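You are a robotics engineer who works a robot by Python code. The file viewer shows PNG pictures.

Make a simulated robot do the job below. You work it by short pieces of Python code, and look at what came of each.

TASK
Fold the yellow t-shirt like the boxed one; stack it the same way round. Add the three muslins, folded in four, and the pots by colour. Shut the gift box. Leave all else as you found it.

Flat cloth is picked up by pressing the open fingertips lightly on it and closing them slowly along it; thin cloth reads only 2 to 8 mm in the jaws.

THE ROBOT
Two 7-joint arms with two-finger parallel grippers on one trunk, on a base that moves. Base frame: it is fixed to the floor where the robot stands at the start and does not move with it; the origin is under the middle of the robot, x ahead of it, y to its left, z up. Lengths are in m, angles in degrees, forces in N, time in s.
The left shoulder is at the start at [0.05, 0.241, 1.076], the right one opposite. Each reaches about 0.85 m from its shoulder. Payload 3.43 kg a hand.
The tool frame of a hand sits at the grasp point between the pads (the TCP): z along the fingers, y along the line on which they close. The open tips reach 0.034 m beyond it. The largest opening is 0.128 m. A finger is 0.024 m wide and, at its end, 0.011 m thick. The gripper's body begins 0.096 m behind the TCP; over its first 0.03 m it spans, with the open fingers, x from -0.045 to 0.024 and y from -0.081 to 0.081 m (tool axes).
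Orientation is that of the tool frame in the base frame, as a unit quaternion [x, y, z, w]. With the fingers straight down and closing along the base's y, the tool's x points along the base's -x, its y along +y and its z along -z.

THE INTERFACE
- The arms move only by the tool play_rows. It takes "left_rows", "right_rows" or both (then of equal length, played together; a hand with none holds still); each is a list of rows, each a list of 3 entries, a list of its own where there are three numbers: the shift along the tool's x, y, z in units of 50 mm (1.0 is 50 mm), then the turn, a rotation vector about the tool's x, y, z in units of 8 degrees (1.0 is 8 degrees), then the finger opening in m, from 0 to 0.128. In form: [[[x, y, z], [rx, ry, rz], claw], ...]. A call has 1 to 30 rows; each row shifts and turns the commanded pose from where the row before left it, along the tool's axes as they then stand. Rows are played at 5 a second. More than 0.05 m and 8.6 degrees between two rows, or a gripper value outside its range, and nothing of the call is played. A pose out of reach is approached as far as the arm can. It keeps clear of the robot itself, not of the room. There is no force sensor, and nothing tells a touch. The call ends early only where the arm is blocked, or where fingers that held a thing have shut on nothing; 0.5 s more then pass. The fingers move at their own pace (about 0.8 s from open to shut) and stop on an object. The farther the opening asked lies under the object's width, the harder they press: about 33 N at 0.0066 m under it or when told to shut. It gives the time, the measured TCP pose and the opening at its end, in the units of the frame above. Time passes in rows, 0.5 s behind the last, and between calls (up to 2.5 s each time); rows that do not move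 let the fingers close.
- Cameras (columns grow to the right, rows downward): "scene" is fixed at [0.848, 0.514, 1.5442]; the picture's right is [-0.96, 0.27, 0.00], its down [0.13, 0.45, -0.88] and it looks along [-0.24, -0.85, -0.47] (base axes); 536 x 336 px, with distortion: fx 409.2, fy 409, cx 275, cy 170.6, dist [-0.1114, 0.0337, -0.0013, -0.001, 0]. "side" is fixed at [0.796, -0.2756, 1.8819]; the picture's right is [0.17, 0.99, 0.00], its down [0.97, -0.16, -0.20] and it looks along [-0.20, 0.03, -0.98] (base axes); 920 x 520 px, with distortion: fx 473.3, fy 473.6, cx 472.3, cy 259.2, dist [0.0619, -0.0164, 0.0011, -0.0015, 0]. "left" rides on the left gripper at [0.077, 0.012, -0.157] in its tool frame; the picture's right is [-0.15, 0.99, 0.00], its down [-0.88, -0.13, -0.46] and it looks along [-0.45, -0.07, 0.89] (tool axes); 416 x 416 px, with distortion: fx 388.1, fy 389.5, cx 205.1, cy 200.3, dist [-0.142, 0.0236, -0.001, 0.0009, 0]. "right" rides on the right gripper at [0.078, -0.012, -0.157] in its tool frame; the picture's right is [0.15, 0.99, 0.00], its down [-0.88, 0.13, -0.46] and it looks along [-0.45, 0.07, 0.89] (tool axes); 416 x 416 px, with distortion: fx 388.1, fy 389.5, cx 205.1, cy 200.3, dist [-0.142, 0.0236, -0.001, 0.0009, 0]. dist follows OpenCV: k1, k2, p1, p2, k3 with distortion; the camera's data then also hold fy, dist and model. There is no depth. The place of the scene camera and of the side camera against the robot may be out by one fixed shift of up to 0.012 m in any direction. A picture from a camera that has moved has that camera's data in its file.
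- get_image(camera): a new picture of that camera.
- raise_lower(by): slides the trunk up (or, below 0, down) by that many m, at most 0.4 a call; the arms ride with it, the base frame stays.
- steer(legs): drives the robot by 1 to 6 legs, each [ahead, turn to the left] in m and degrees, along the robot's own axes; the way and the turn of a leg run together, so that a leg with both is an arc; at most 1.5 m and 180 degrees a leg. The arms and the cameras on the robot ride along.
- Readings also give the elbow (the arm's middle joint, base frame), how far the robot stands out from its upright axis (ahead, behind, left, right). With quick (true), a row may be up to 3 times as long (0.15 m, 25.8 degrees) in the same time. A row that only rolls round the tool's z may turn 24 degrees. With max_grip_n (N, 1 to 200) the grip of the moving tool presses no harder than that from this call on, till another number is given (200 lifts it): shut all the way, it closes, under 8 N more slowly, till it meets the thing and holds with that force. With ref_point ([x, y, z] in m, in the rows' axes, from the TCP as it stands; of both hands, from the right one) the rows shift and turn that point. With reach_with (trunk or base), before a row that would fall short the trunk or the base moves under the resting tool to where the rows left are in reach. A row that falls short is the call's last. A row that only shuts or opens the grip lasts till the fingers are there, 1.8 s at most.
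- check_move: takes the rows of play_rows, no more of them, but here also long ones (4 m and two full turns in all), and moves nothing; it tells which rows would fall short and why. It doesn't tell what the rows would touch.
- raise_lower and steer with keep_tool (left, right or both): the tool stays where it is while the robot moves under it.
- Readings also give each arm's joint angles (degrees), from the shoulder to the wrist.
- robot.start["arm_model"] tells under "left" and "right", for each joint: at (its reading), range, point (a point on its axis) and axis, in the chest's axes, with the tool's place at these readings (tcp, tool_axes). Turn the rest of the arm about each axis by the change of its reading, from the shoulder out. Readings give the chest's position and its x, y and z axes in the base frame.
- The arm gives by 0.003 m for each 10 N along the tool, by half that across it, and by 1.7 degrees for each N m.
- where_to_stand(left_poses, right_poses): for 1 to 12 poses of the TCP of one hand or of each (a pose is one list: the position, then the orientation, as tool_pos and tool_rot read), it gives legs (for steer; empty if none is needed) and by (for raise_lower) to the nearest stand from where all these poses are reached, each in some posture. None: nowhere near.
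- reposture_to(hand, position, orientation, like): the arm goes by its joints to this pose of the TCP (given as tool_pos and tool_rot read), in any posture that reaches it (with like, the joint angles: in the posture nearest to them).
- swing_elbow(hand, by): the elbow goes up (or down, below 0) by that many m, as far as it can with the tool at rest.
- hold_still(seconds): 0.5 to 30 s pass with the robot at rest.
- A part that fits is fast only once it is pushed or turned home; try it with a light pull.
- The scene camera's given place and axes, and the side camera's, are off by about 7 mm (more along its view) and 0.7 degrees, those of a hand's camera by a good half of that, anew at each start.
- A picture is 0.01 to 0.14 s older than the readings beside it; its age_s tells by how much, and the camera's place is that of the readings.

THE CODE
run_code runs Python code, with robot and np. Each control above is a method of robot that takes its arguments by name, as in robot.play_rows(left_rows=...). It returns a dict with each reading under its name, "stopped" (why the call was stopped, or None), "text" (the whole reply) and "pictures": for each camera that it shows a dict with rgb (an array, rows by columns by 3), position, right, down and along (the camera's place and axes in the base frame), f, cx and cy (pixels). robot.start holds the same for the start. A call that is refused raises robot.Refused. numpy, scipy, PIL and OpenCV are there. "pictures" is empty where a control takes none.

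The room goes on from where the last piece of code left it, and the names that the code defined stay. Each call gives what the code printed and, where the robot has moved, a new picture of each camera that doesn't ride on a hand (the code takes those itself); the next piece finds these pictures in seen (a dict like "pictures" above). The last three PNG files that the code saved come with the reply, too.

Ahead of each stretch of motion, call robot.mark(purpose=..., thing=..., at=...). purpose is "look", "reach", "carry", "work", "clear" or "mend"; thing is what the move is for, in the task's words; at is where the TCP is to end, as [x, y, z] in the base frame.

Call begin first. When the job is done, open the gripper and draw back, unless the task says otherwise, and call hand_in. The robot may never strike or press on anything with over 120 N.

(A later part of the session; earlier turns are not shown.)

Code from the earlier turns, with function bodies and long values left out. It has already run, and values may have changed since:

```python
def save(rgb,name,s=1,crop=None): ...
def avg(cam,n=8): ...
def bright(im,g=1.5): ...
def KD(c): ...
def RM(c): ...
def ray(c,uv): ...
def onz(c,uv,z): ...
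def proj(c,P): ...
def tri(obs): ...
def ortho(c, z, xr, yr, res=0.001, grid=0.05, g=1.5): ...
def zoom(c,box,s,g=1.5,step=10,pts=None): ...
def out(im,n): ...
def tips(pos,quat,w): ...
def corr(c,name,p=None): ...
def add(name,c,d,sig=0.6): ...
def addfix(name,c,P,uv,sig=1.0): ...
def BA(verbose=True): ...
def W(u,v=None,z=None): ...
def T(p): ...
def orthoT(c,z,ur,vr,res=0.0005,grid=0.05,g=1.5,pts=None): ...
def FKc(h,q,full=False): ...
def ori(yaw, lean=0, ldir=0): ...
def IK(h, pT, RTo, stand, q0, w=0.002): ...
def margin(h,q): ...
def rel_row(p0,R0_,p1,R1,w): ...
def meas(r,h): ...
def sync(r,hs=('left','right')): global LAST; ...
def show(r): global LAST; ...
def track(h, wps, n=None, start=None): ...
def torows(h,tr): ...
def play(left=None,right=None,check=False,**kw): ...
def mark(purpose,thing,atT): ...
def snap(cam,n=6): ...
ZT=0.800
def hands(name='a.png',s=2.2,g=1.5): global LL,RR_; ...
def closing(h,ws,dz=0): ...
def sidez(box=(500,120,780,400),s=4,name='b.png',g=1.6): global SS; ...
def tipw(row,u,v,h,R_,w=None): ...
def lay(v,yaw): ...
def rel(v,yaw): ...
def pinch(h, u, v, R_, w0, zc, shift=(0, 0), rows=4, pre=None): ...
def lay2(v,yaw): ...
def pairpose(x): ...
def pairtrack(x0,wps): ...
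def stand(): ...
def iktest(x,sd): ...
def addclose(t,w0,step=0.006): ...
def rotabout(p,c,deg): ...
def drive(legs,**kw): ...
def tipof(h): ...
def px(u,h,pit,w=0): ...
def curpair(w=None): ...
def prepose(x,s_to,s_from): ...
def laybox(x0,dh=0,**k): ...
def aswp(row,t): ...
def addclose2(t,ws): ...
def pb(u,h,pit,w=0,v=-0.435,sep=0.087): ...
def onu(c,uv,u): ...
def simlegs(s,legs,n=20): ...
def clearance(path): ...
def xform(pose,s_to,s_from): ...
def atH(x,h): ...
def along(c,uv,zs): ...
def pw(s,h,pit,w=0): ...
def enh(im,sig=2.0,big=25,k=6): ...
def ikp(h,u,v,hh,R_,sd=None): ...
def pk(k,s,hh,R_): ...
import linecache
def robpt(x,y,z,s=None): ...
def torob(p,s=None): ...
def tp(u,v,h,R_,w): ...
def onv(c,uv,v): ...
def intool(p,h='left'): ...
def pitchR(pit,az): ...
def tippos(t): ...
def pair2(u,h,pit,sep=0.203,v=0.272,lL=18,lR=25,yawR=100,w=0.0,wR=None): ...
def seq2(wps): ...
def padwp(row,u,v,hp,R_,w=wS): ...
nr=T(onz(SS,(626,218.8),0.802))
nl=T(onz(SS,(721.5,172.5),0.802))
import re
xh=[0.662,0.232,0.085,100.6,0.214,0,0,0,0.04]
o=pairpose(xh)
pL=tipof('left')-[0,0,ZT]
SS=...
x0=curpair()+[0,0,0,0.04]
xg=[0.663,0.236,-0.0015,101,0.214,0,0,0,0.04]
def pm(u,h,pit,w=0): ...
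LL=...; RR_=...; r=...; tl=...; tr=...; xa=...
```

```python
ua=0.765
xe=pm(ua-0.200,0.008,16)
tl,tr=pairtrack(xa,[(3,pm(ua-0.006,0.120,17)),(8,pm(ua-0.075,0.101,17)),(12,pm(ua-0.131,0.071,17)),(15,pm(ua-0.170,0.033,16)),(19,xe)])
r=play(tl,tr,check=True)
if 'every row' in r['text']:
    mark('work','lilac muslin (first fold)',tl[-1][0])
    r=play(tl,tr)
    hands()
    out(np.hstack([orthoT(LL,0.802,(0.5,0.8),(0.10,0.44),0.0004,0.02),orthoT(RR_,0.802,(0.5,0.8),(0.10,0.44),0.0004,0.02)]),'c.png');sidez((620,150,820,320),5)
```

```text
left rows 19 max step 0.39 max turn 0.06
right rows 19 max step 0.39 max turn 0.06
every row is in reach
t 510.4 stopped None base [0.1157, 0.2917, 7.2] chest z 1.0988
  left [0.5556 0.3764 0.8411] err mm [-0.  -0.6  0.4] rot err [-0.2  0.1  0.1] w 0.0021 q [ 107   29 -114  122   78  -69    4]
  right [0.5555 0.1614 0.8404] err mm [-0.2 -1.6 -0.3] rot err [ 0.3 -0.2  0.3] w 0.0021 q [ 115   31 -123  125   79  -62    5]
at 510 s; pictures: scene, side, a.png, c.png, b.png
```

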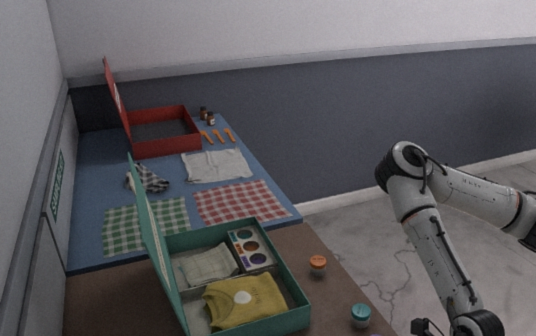

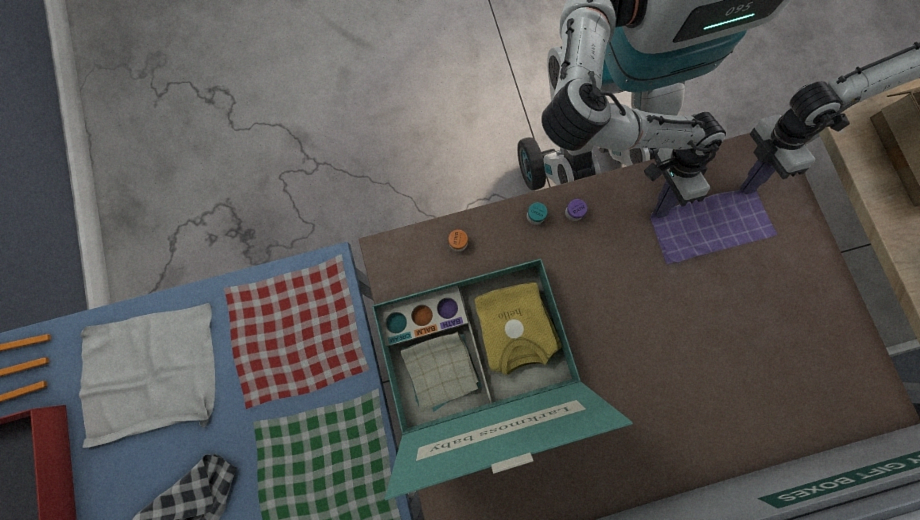

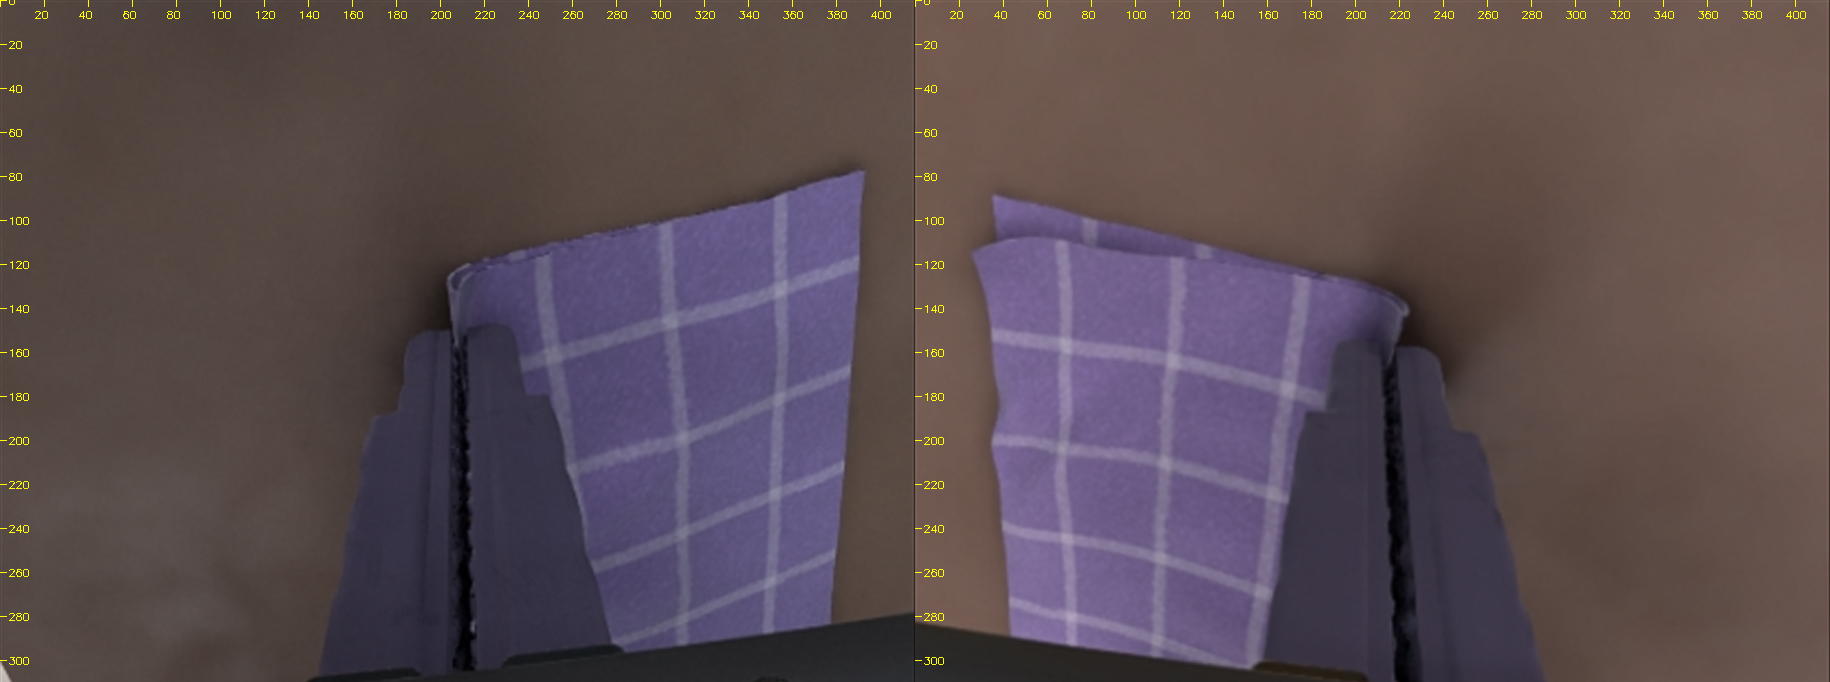

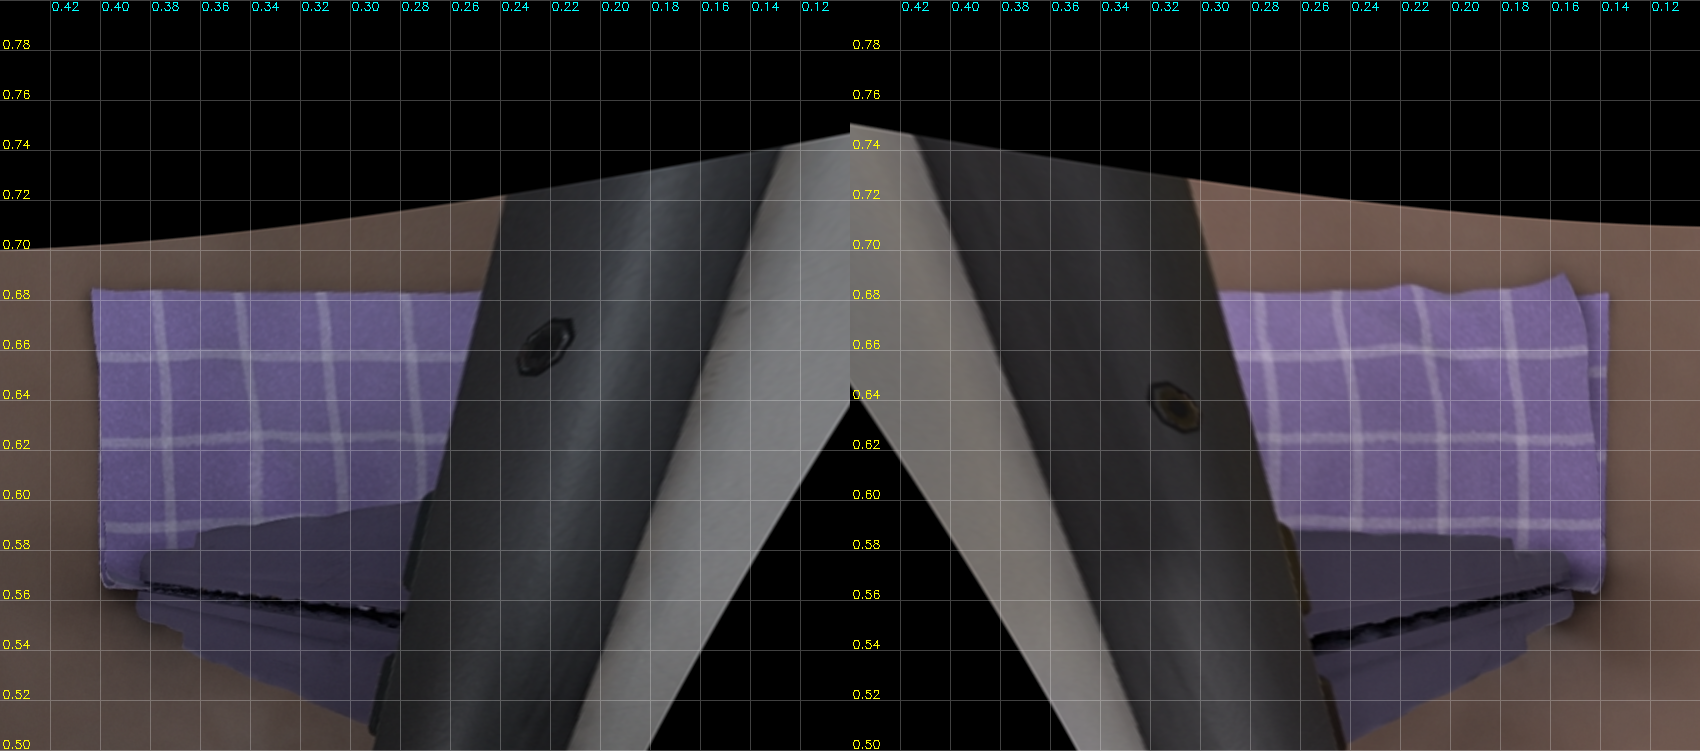

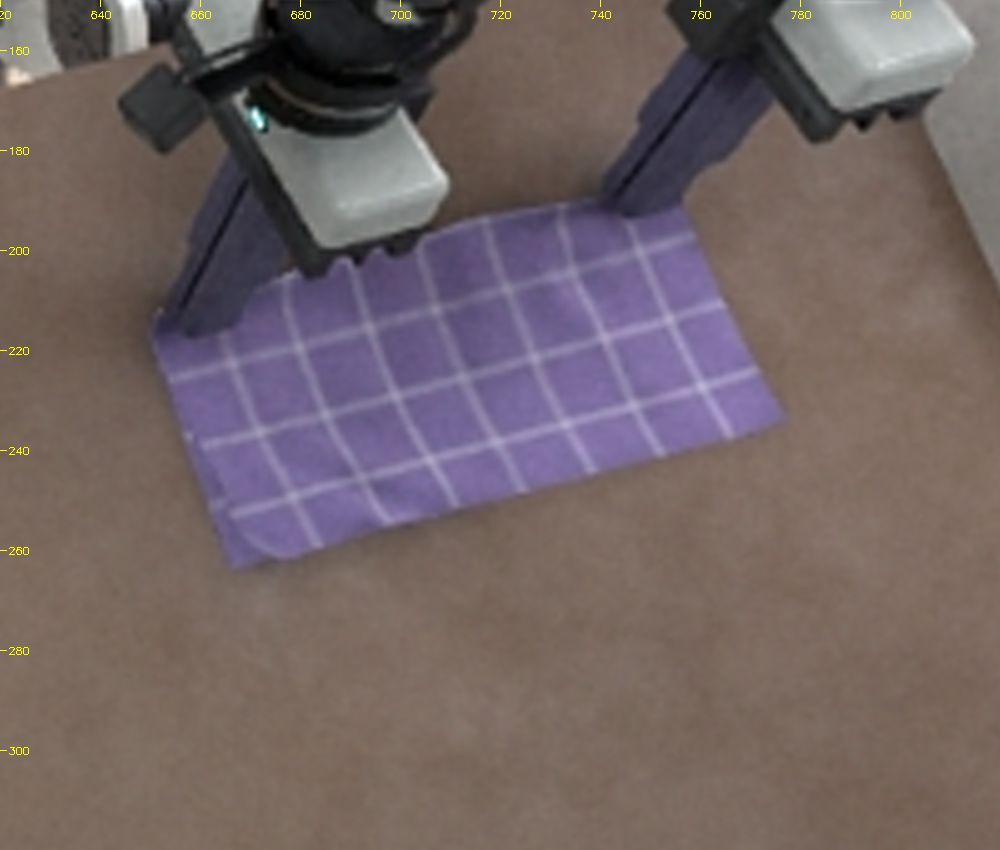

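```python
xh=[0.615,0.2705,0.035,180,0.087,17,4,0,0.056]
tl,tr=pairtrack(xe,[(2,pm(0.563,0.012,16,0.03)),(5,[0.564,0.27,0.05,92,0.212,0,0,13,0.04]),(13,[0.592,0.27,0.065,137,0.165,8,2,5,0.056]),(21,xh)])
r=play(tl,tr,check=True)
if 'every row' in r['text']:
    mark('reach','lilac muslin',tl[-1][0])
    r=play(tl,tr)
    hands()
    out(np.hstack([orthoT(LL,0.803,(0.5,0.75),(0.10,0.44),0.0004,0.02),orthoT(RR_,0.803,(0.5,0.75),(0.10,0.44),0.0004,0.02)]),'c.png')
```

```text
left rows 21 max step 0.34 max turn 0.91
right rows 21 max step 0.34 max turn 0.9
every row is in reach
t 515.1 stopped None base [0.1157, 0.2917, 7.2] chest z 1.0989
  left [0.5613 0.2695 0.8681] err mm [-0.3 -1.   0.6] rot err [ 0.2  0.1 -0. ] w 0.0556 q [ 111    8 -111  108   87  -70   98]
  right [0.6612 0.2695 0.8693] err mm [ 0.3 -1.   0.4] rot err [ 0.2  0.  -0. ] w 0.056 q [ 100    6 -106   66  109  -82 -122]
at 515 s; pictures: scene, side, a.png, c.png
```

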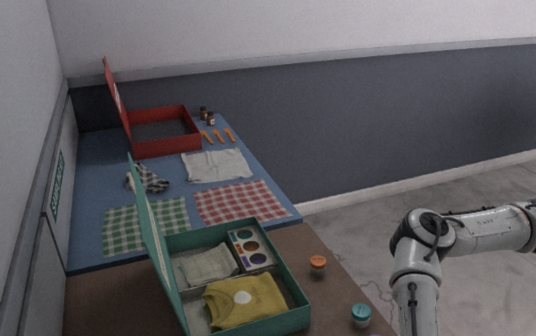

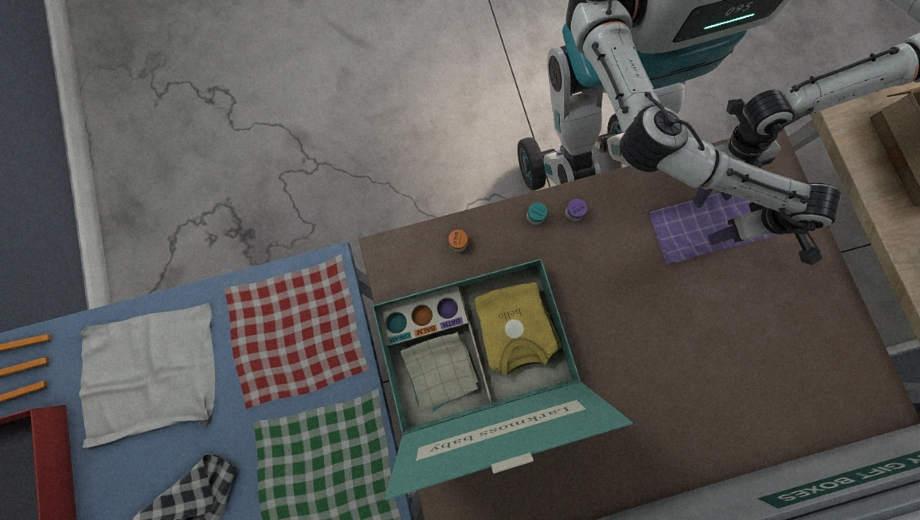

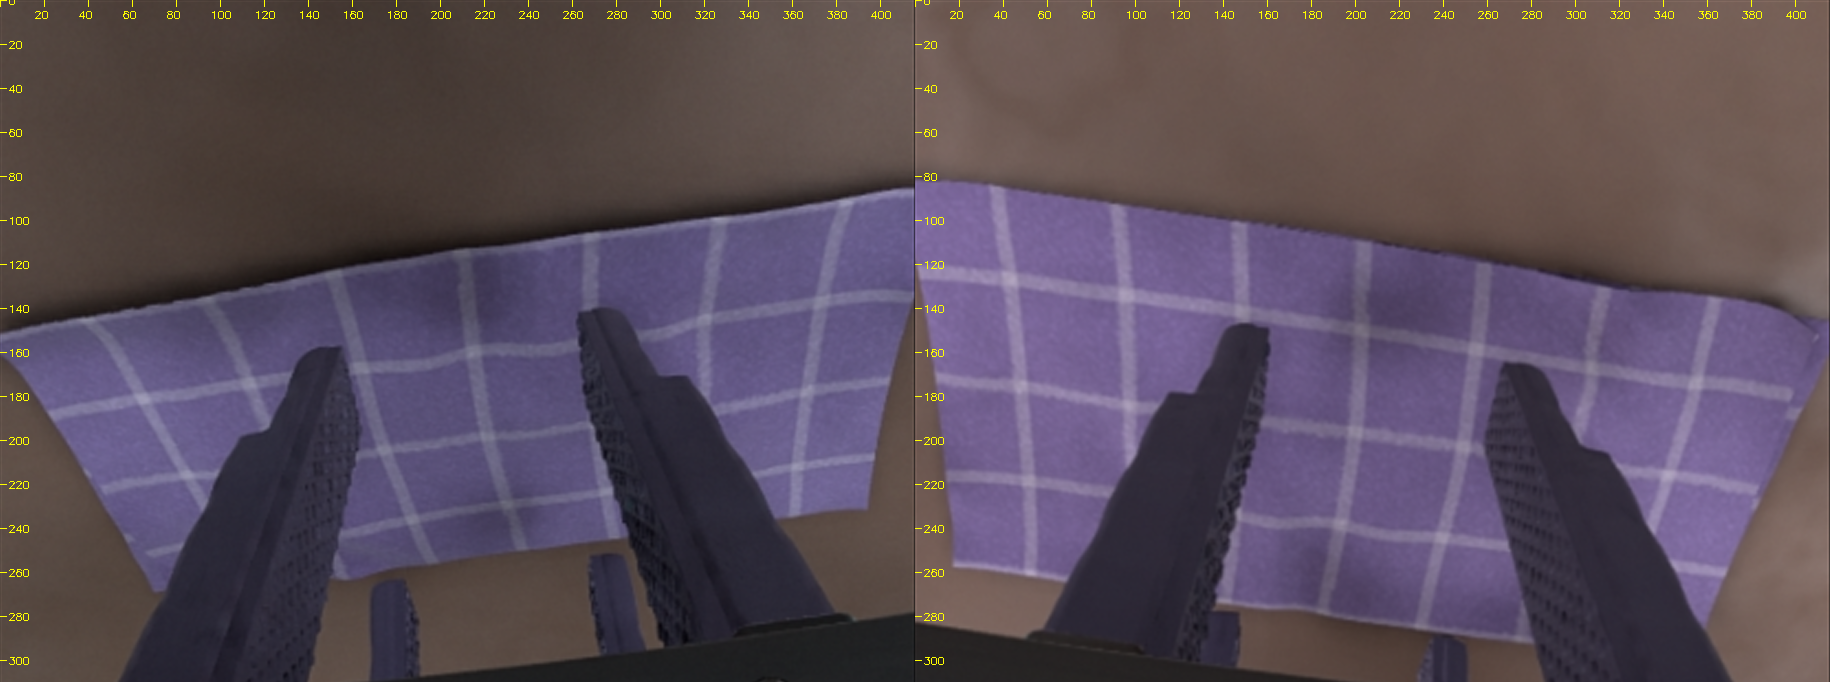

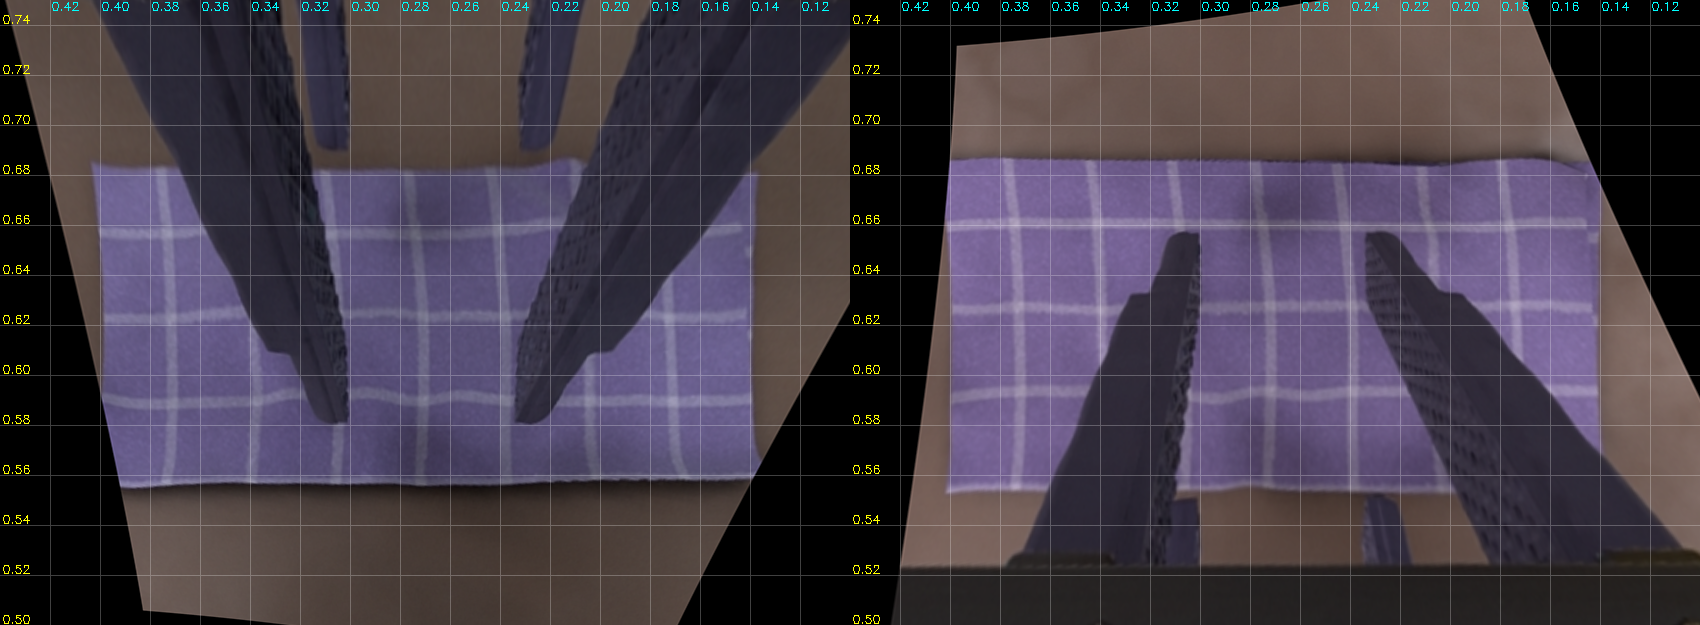

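```python
xg=[0.616,0.271,-0.0003,180,0.087,17,4,0,0.056]
tl,tr=pairtrack(xh,[(5,xg)])
tl=[(p+np.array([0,0,0.0027*(i+1)/5]),R_,w) for i,(p,R_,w) in enumerate(tl)]
mark('reach','lilac muslin',tl[-1][0])
r=play(addclose(tl,0.056,0.0055),addclose(tr,0.056,0.0055))
hands()
```

```text
t 524.9 stopped None base [0.1157, 0.2917, 7.2] chest z 1.0989
  left [0.5629 0.2696 0.8372] err mm [ 0.3 -1.4  2.3] rot err [ 0.   0.1 -0.1] w 0.0028 q [ 108    7 -114  107   84  -67  100]
  right [0.6629 0.2698 0.8363] err mm [ 1.  -1.2  2.7] rot err [-0.3 -0.4 -0.2] w 0.007 q [  97    5 -107   65  106  -80 -122]
at 525 s; pictures: scene, side, a.png
```

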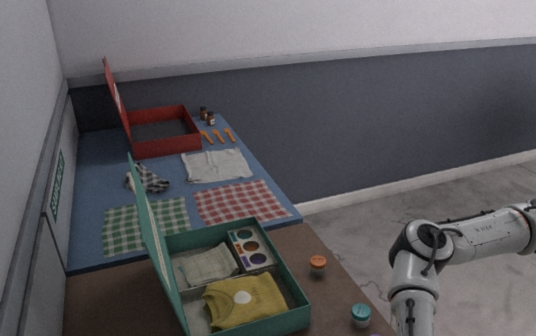

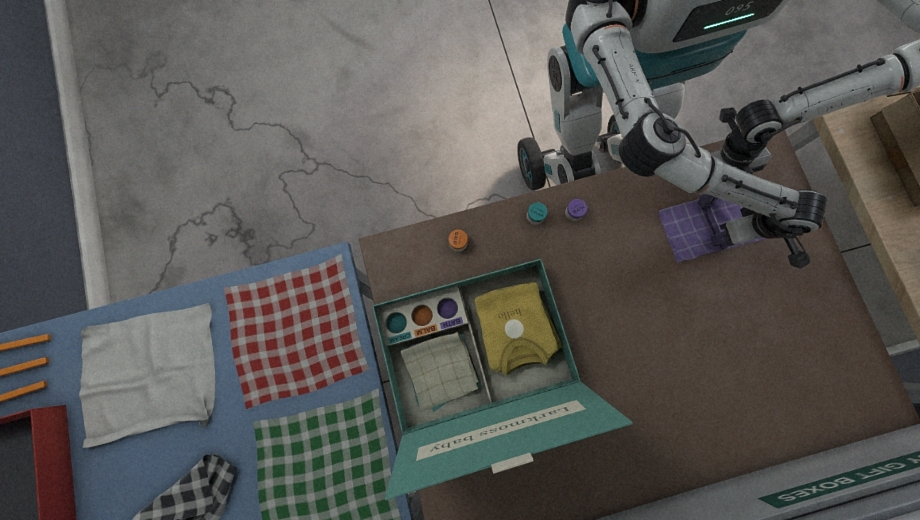

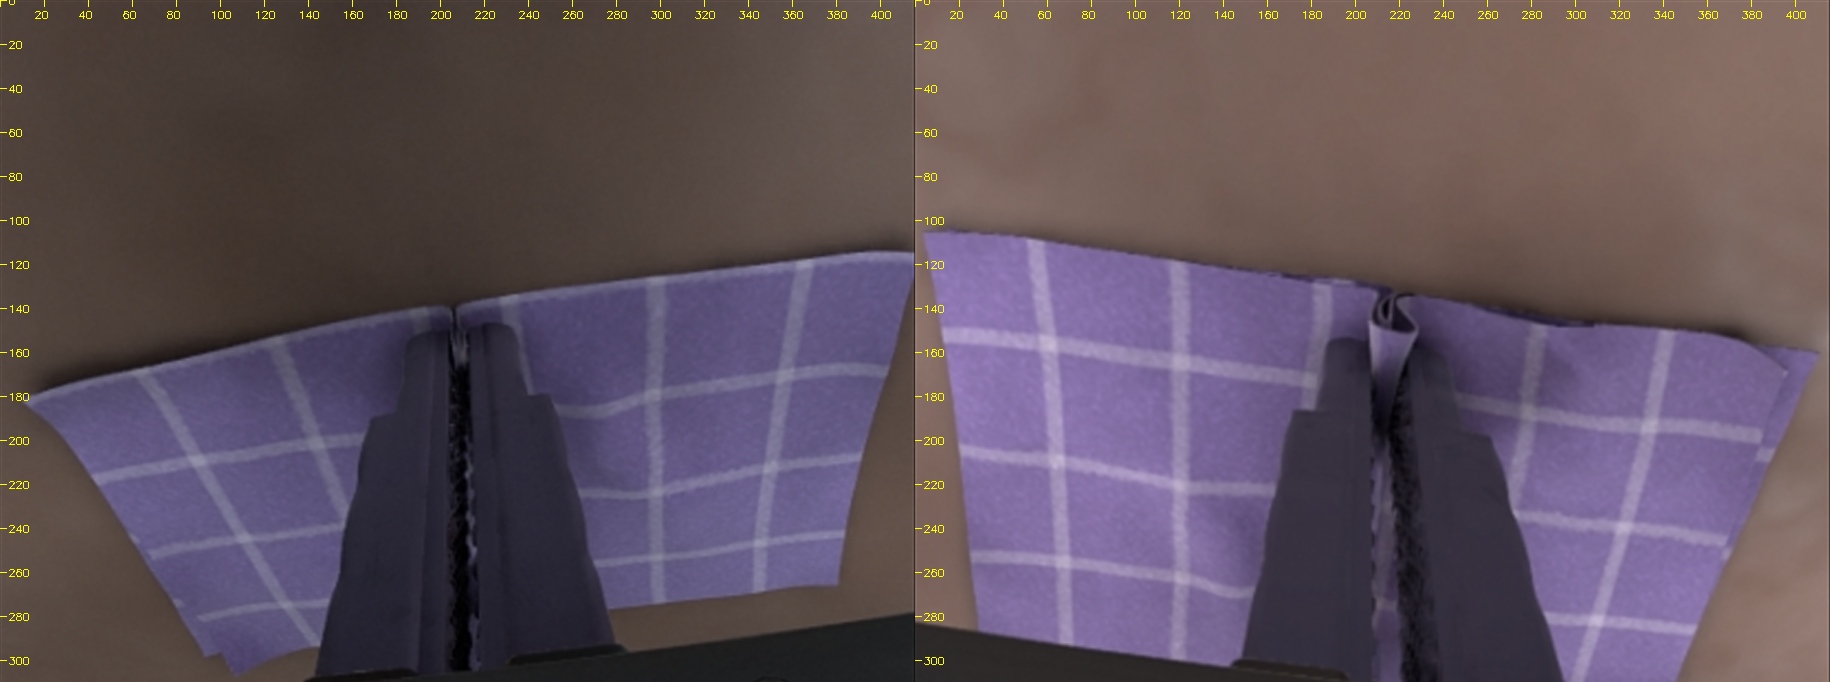

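```python
s_now=stand();s_to=(0.175,-0.30,-12,s_now[3])
xg[8]=0;xg[2]=0.001
xcar=prepose([0.76,-0.438,0.22,90,0.087,12,10,16,0],s_to,s_now);print(np.round(xcar,3))
for x in (pb(0.853,0.126,25),pb(0.738,0.03,8)): iktest(x,s_to)
dv=np.array(s_to[:2])-s_now[:2];hd1=np.degrees(np.arctan2(dv[1],dv[0]))
legs=[[0,hd1-s_now[2]],[float(np.hypot(*dv)),0],[0,s_to[2]-hd1]];print(legs,clearance(simlegs(s_now,legs)))
tl,tr=pairtrack(xg,[(3,[0.616,0.271,0.008,180,0.087,17,4,0,0]),(8,[0.62,0.271,0.08,180,0.087,17,4,1,0]),(12,[0.64,0.268,0.15,170,0.087,16,5,4,0]),(25,xcar)])
r=play(tl,tr,check=True)
```

```text
[  0.748   0.275   0.22  103.      0.087  12.     10.     16.      0.   ]
   left [100.  14. -94.  64.  83. -70. -29.] 0.0 m 37 [ 0.58 -0.08  1.15]
   right [ 97.  10. -89.  49.  91. -69. -65.] 0.0 m 33 [ 0.47 -0.64  1.13]
   left [ 92.  19. -95.  78.  89. -72. -19.] 0.0 m 42 [ 0.58 -0.06  1.11]
   right [ 92.  19. -94.  68.  96. -75. -54.] 0.0 m 40 [ 0.45 -0.69  1.11]
[[0, np.float64(-88.177340449182)], [0.5781998174804773, 0], [0, np.float64(75.177340449182)]] 0.06697212249749478
left rows 25 max step 0.42 max turn 0.89
right rows 25 max step 0.42 max turn 0.88
every row is in reach
at 525 s; pictures: scene, side
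```

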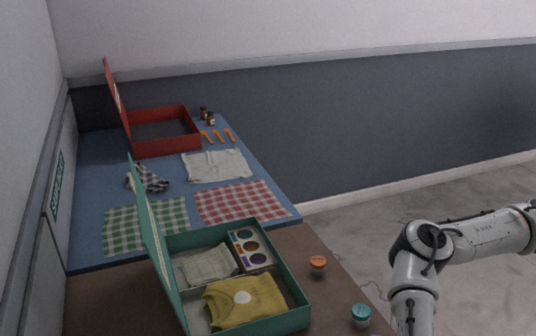

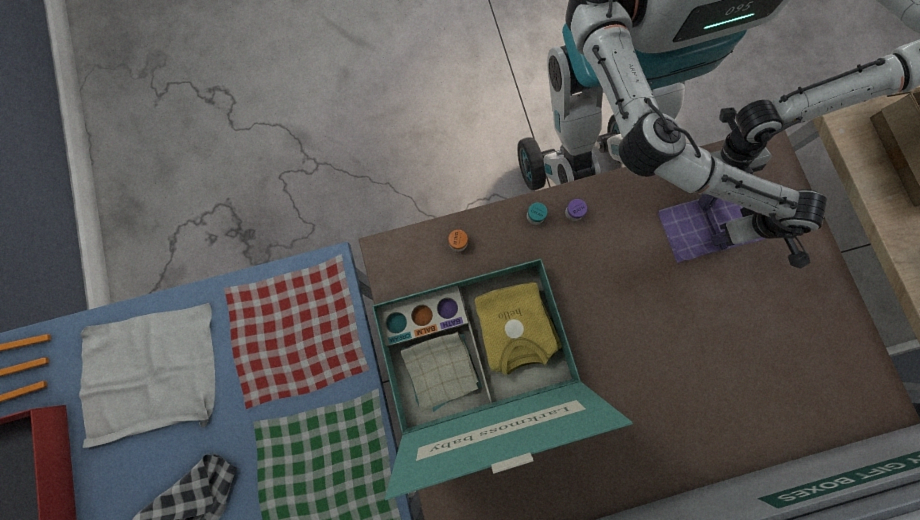

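```python
mark('carry','lilac muslin',(0.75,-0.438,1.05))
r=play(tl,tr)
LL=snap('left',2);RR_=snap('right',2)
out(np.hstack([zoom(LL,(0,0,416,310),2.2,1.5,20),zoom(RR_,(0,0,416,310),2.2,1.5,20)]),'a.png')
```

```text
t 530.3 stopped None base [0.1157, 0.2917, 7.2] chest z 1.0977
  left [0.7271 0.3209 1.0524] err mm [-0.2 -0.9  0.4] rot err [-0.2  0.1  0. ] w 0.0028 q [113  15 -94  70 100 -83 -24]
  right [0.7503 0.2237 1.0524] err mm [ 0.6 -0.7  0.2] rot err [-0.1  0.1 -0.1] w 0.0028 q [ 117   16 -105   61  117  -78  -60]
at 531 s; pictures: scene, side, a.png
```

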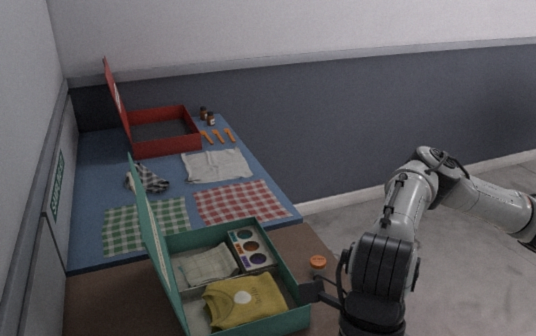

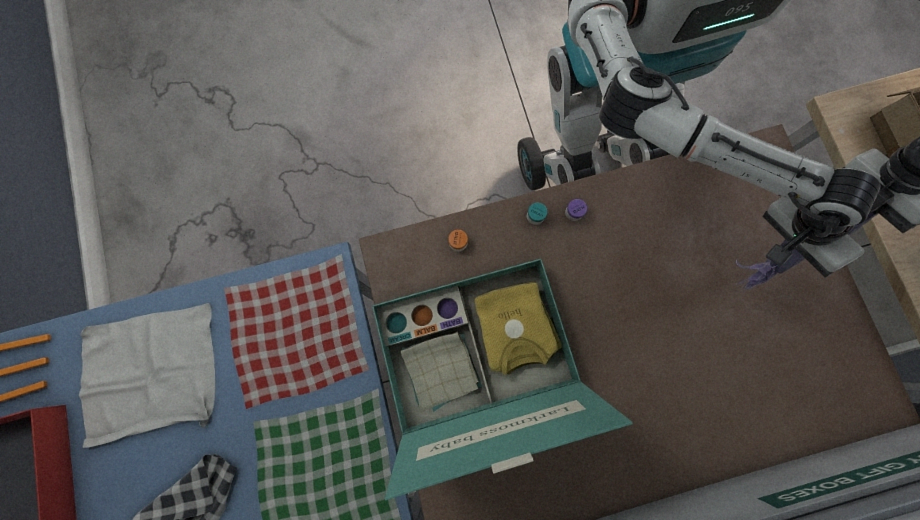

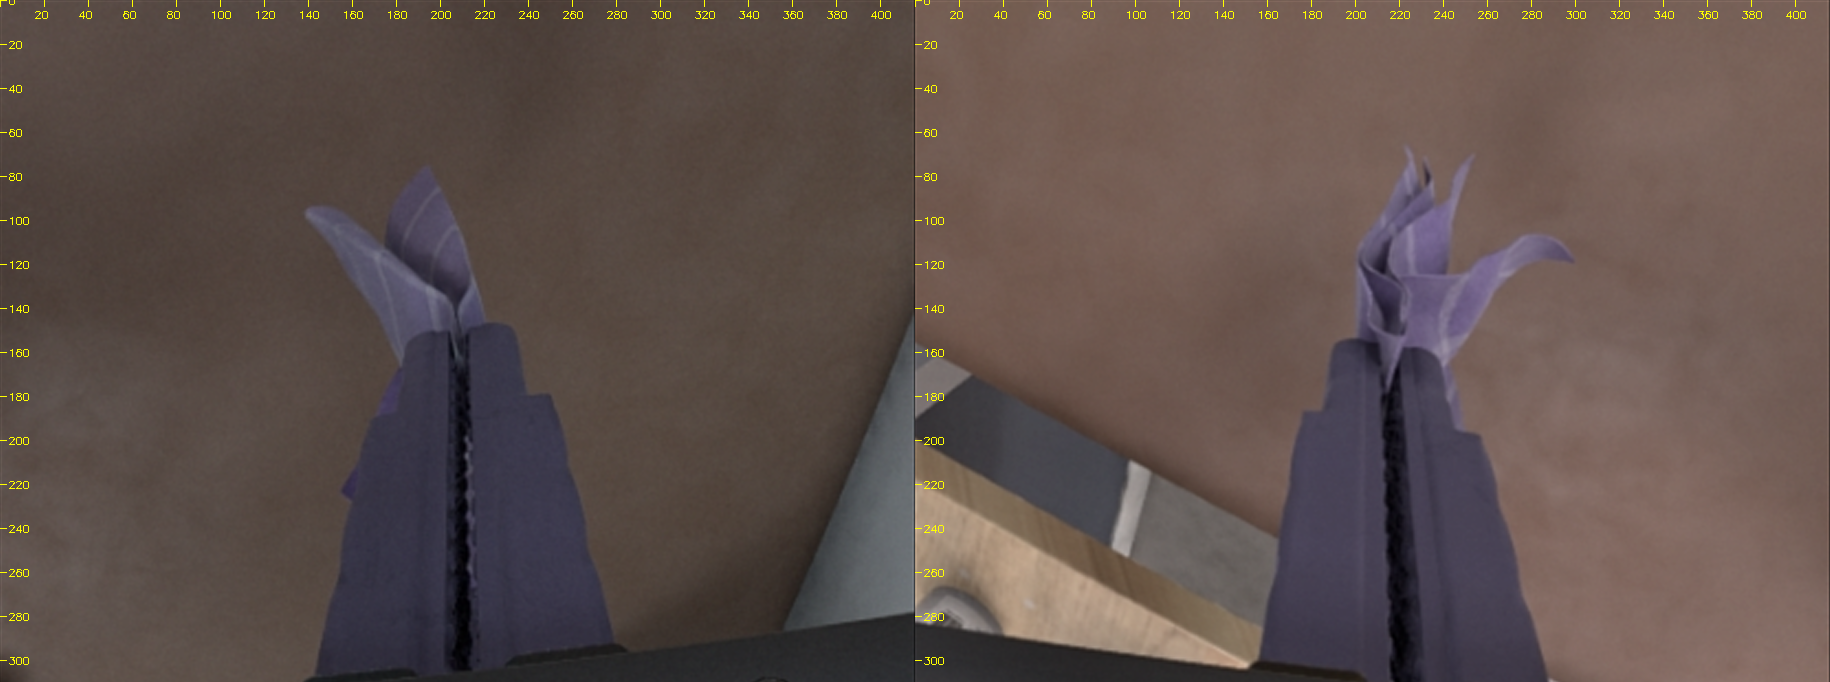

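```python
SS=snap('side',6)
out(zoom(SS,(720,230,820,300),11,1.9,10),'b.png')
out(zoom(RR_,(185,55,315,190),8,1.7,10),'a.png')
c=(tipof('left')+tipof('right'))/2
def rel(p): 
    a=np.radians(13);d=T(p)-c;return np.array([d[0]*np.cos(a)+d[1]*np.sin(a),-d[0]*np.sin(a)+d[1]*np.cos(a),d[2]]).round(3)
p,e=tri([(RR_,(299,119)),(LL,(155,223))]);print(rel(p),e,proj(SS,p))
```

```text
[-0.037 -0.055 -0.086] [array([0.7, 0.2]), array([ 0.6, -0.2])] [737.8349 260.2776]
at 531 s; pictures: b.png, a.png
```

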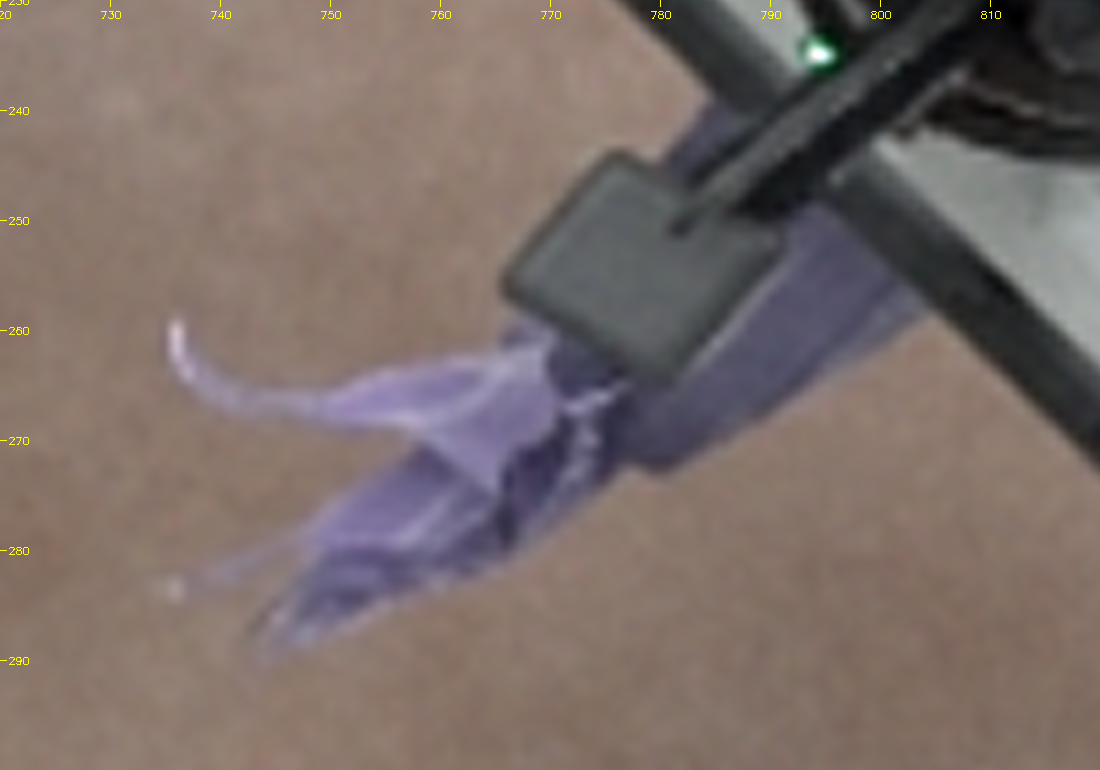

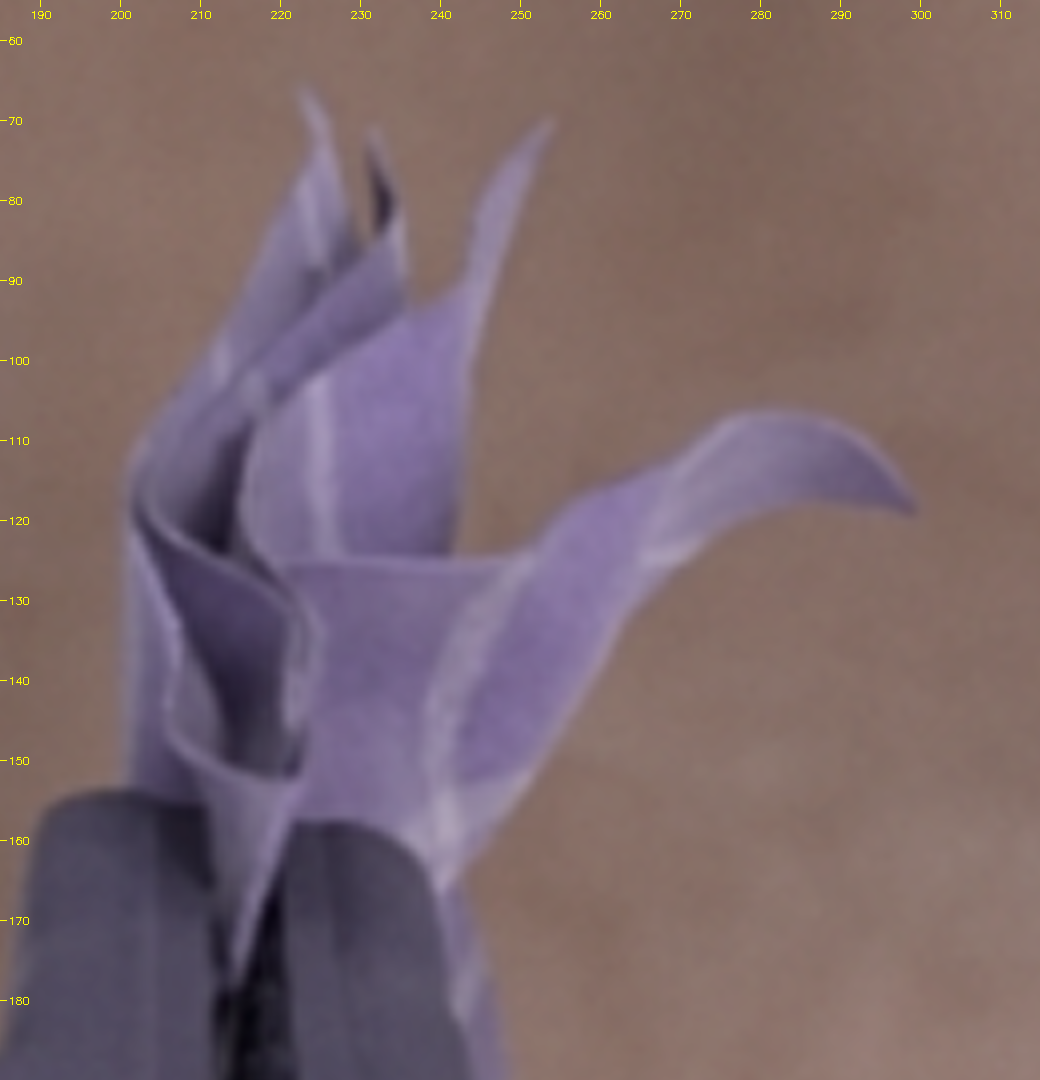

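```python
mark('carry','lilac muslin',(0.75,-0.438,1.05))
r=drive([[float(a),float(b)] for a,b in legs]);print(np.round(stand(),3),np.round(curpair(),3))
CC=snap('scene',10);hands()
c=proj(CC,W((tipof('left')+tipof('right'))/2));out(zoom(CC,(int(c[0])-70,int(c[1])-30,int(c[0])+80,int(c[1])+110),7,1.7),'c.png')
out(np.hstack([orthoT(LL,0.822,(0.58,0.92),(-0.58,-0.28),0.0004,0.02),orthoT(RR_,0.822,(0.58,0.92),(-0.58,-0.28),0.0004,0.02)]),'b.png')
```

```text
t 540.9 stopped None base [0.2056, -0.2842, -5.5] chest z 1.0977
  left [ 0.7525 -0.3852  1.0521] err mm [0. 0. 0.] rot err [0. 0. 0.] w 0.0028 q [113  15 -93  70 100 -83 -24]
  right [ 0.7536 -0.4853  1.0518] err mm [0. 0. 0.] rot err [0. 0. 0.] w 0.0028 q [ 117   16 -105   61  116  -78  -60]
[  0.174  -0.305 -11.7     1.098] [ 0.762 -0.436  0.22  90.734  0.087]
at 542 s; pictures: scene, side, a.png, c.png, b.png
```

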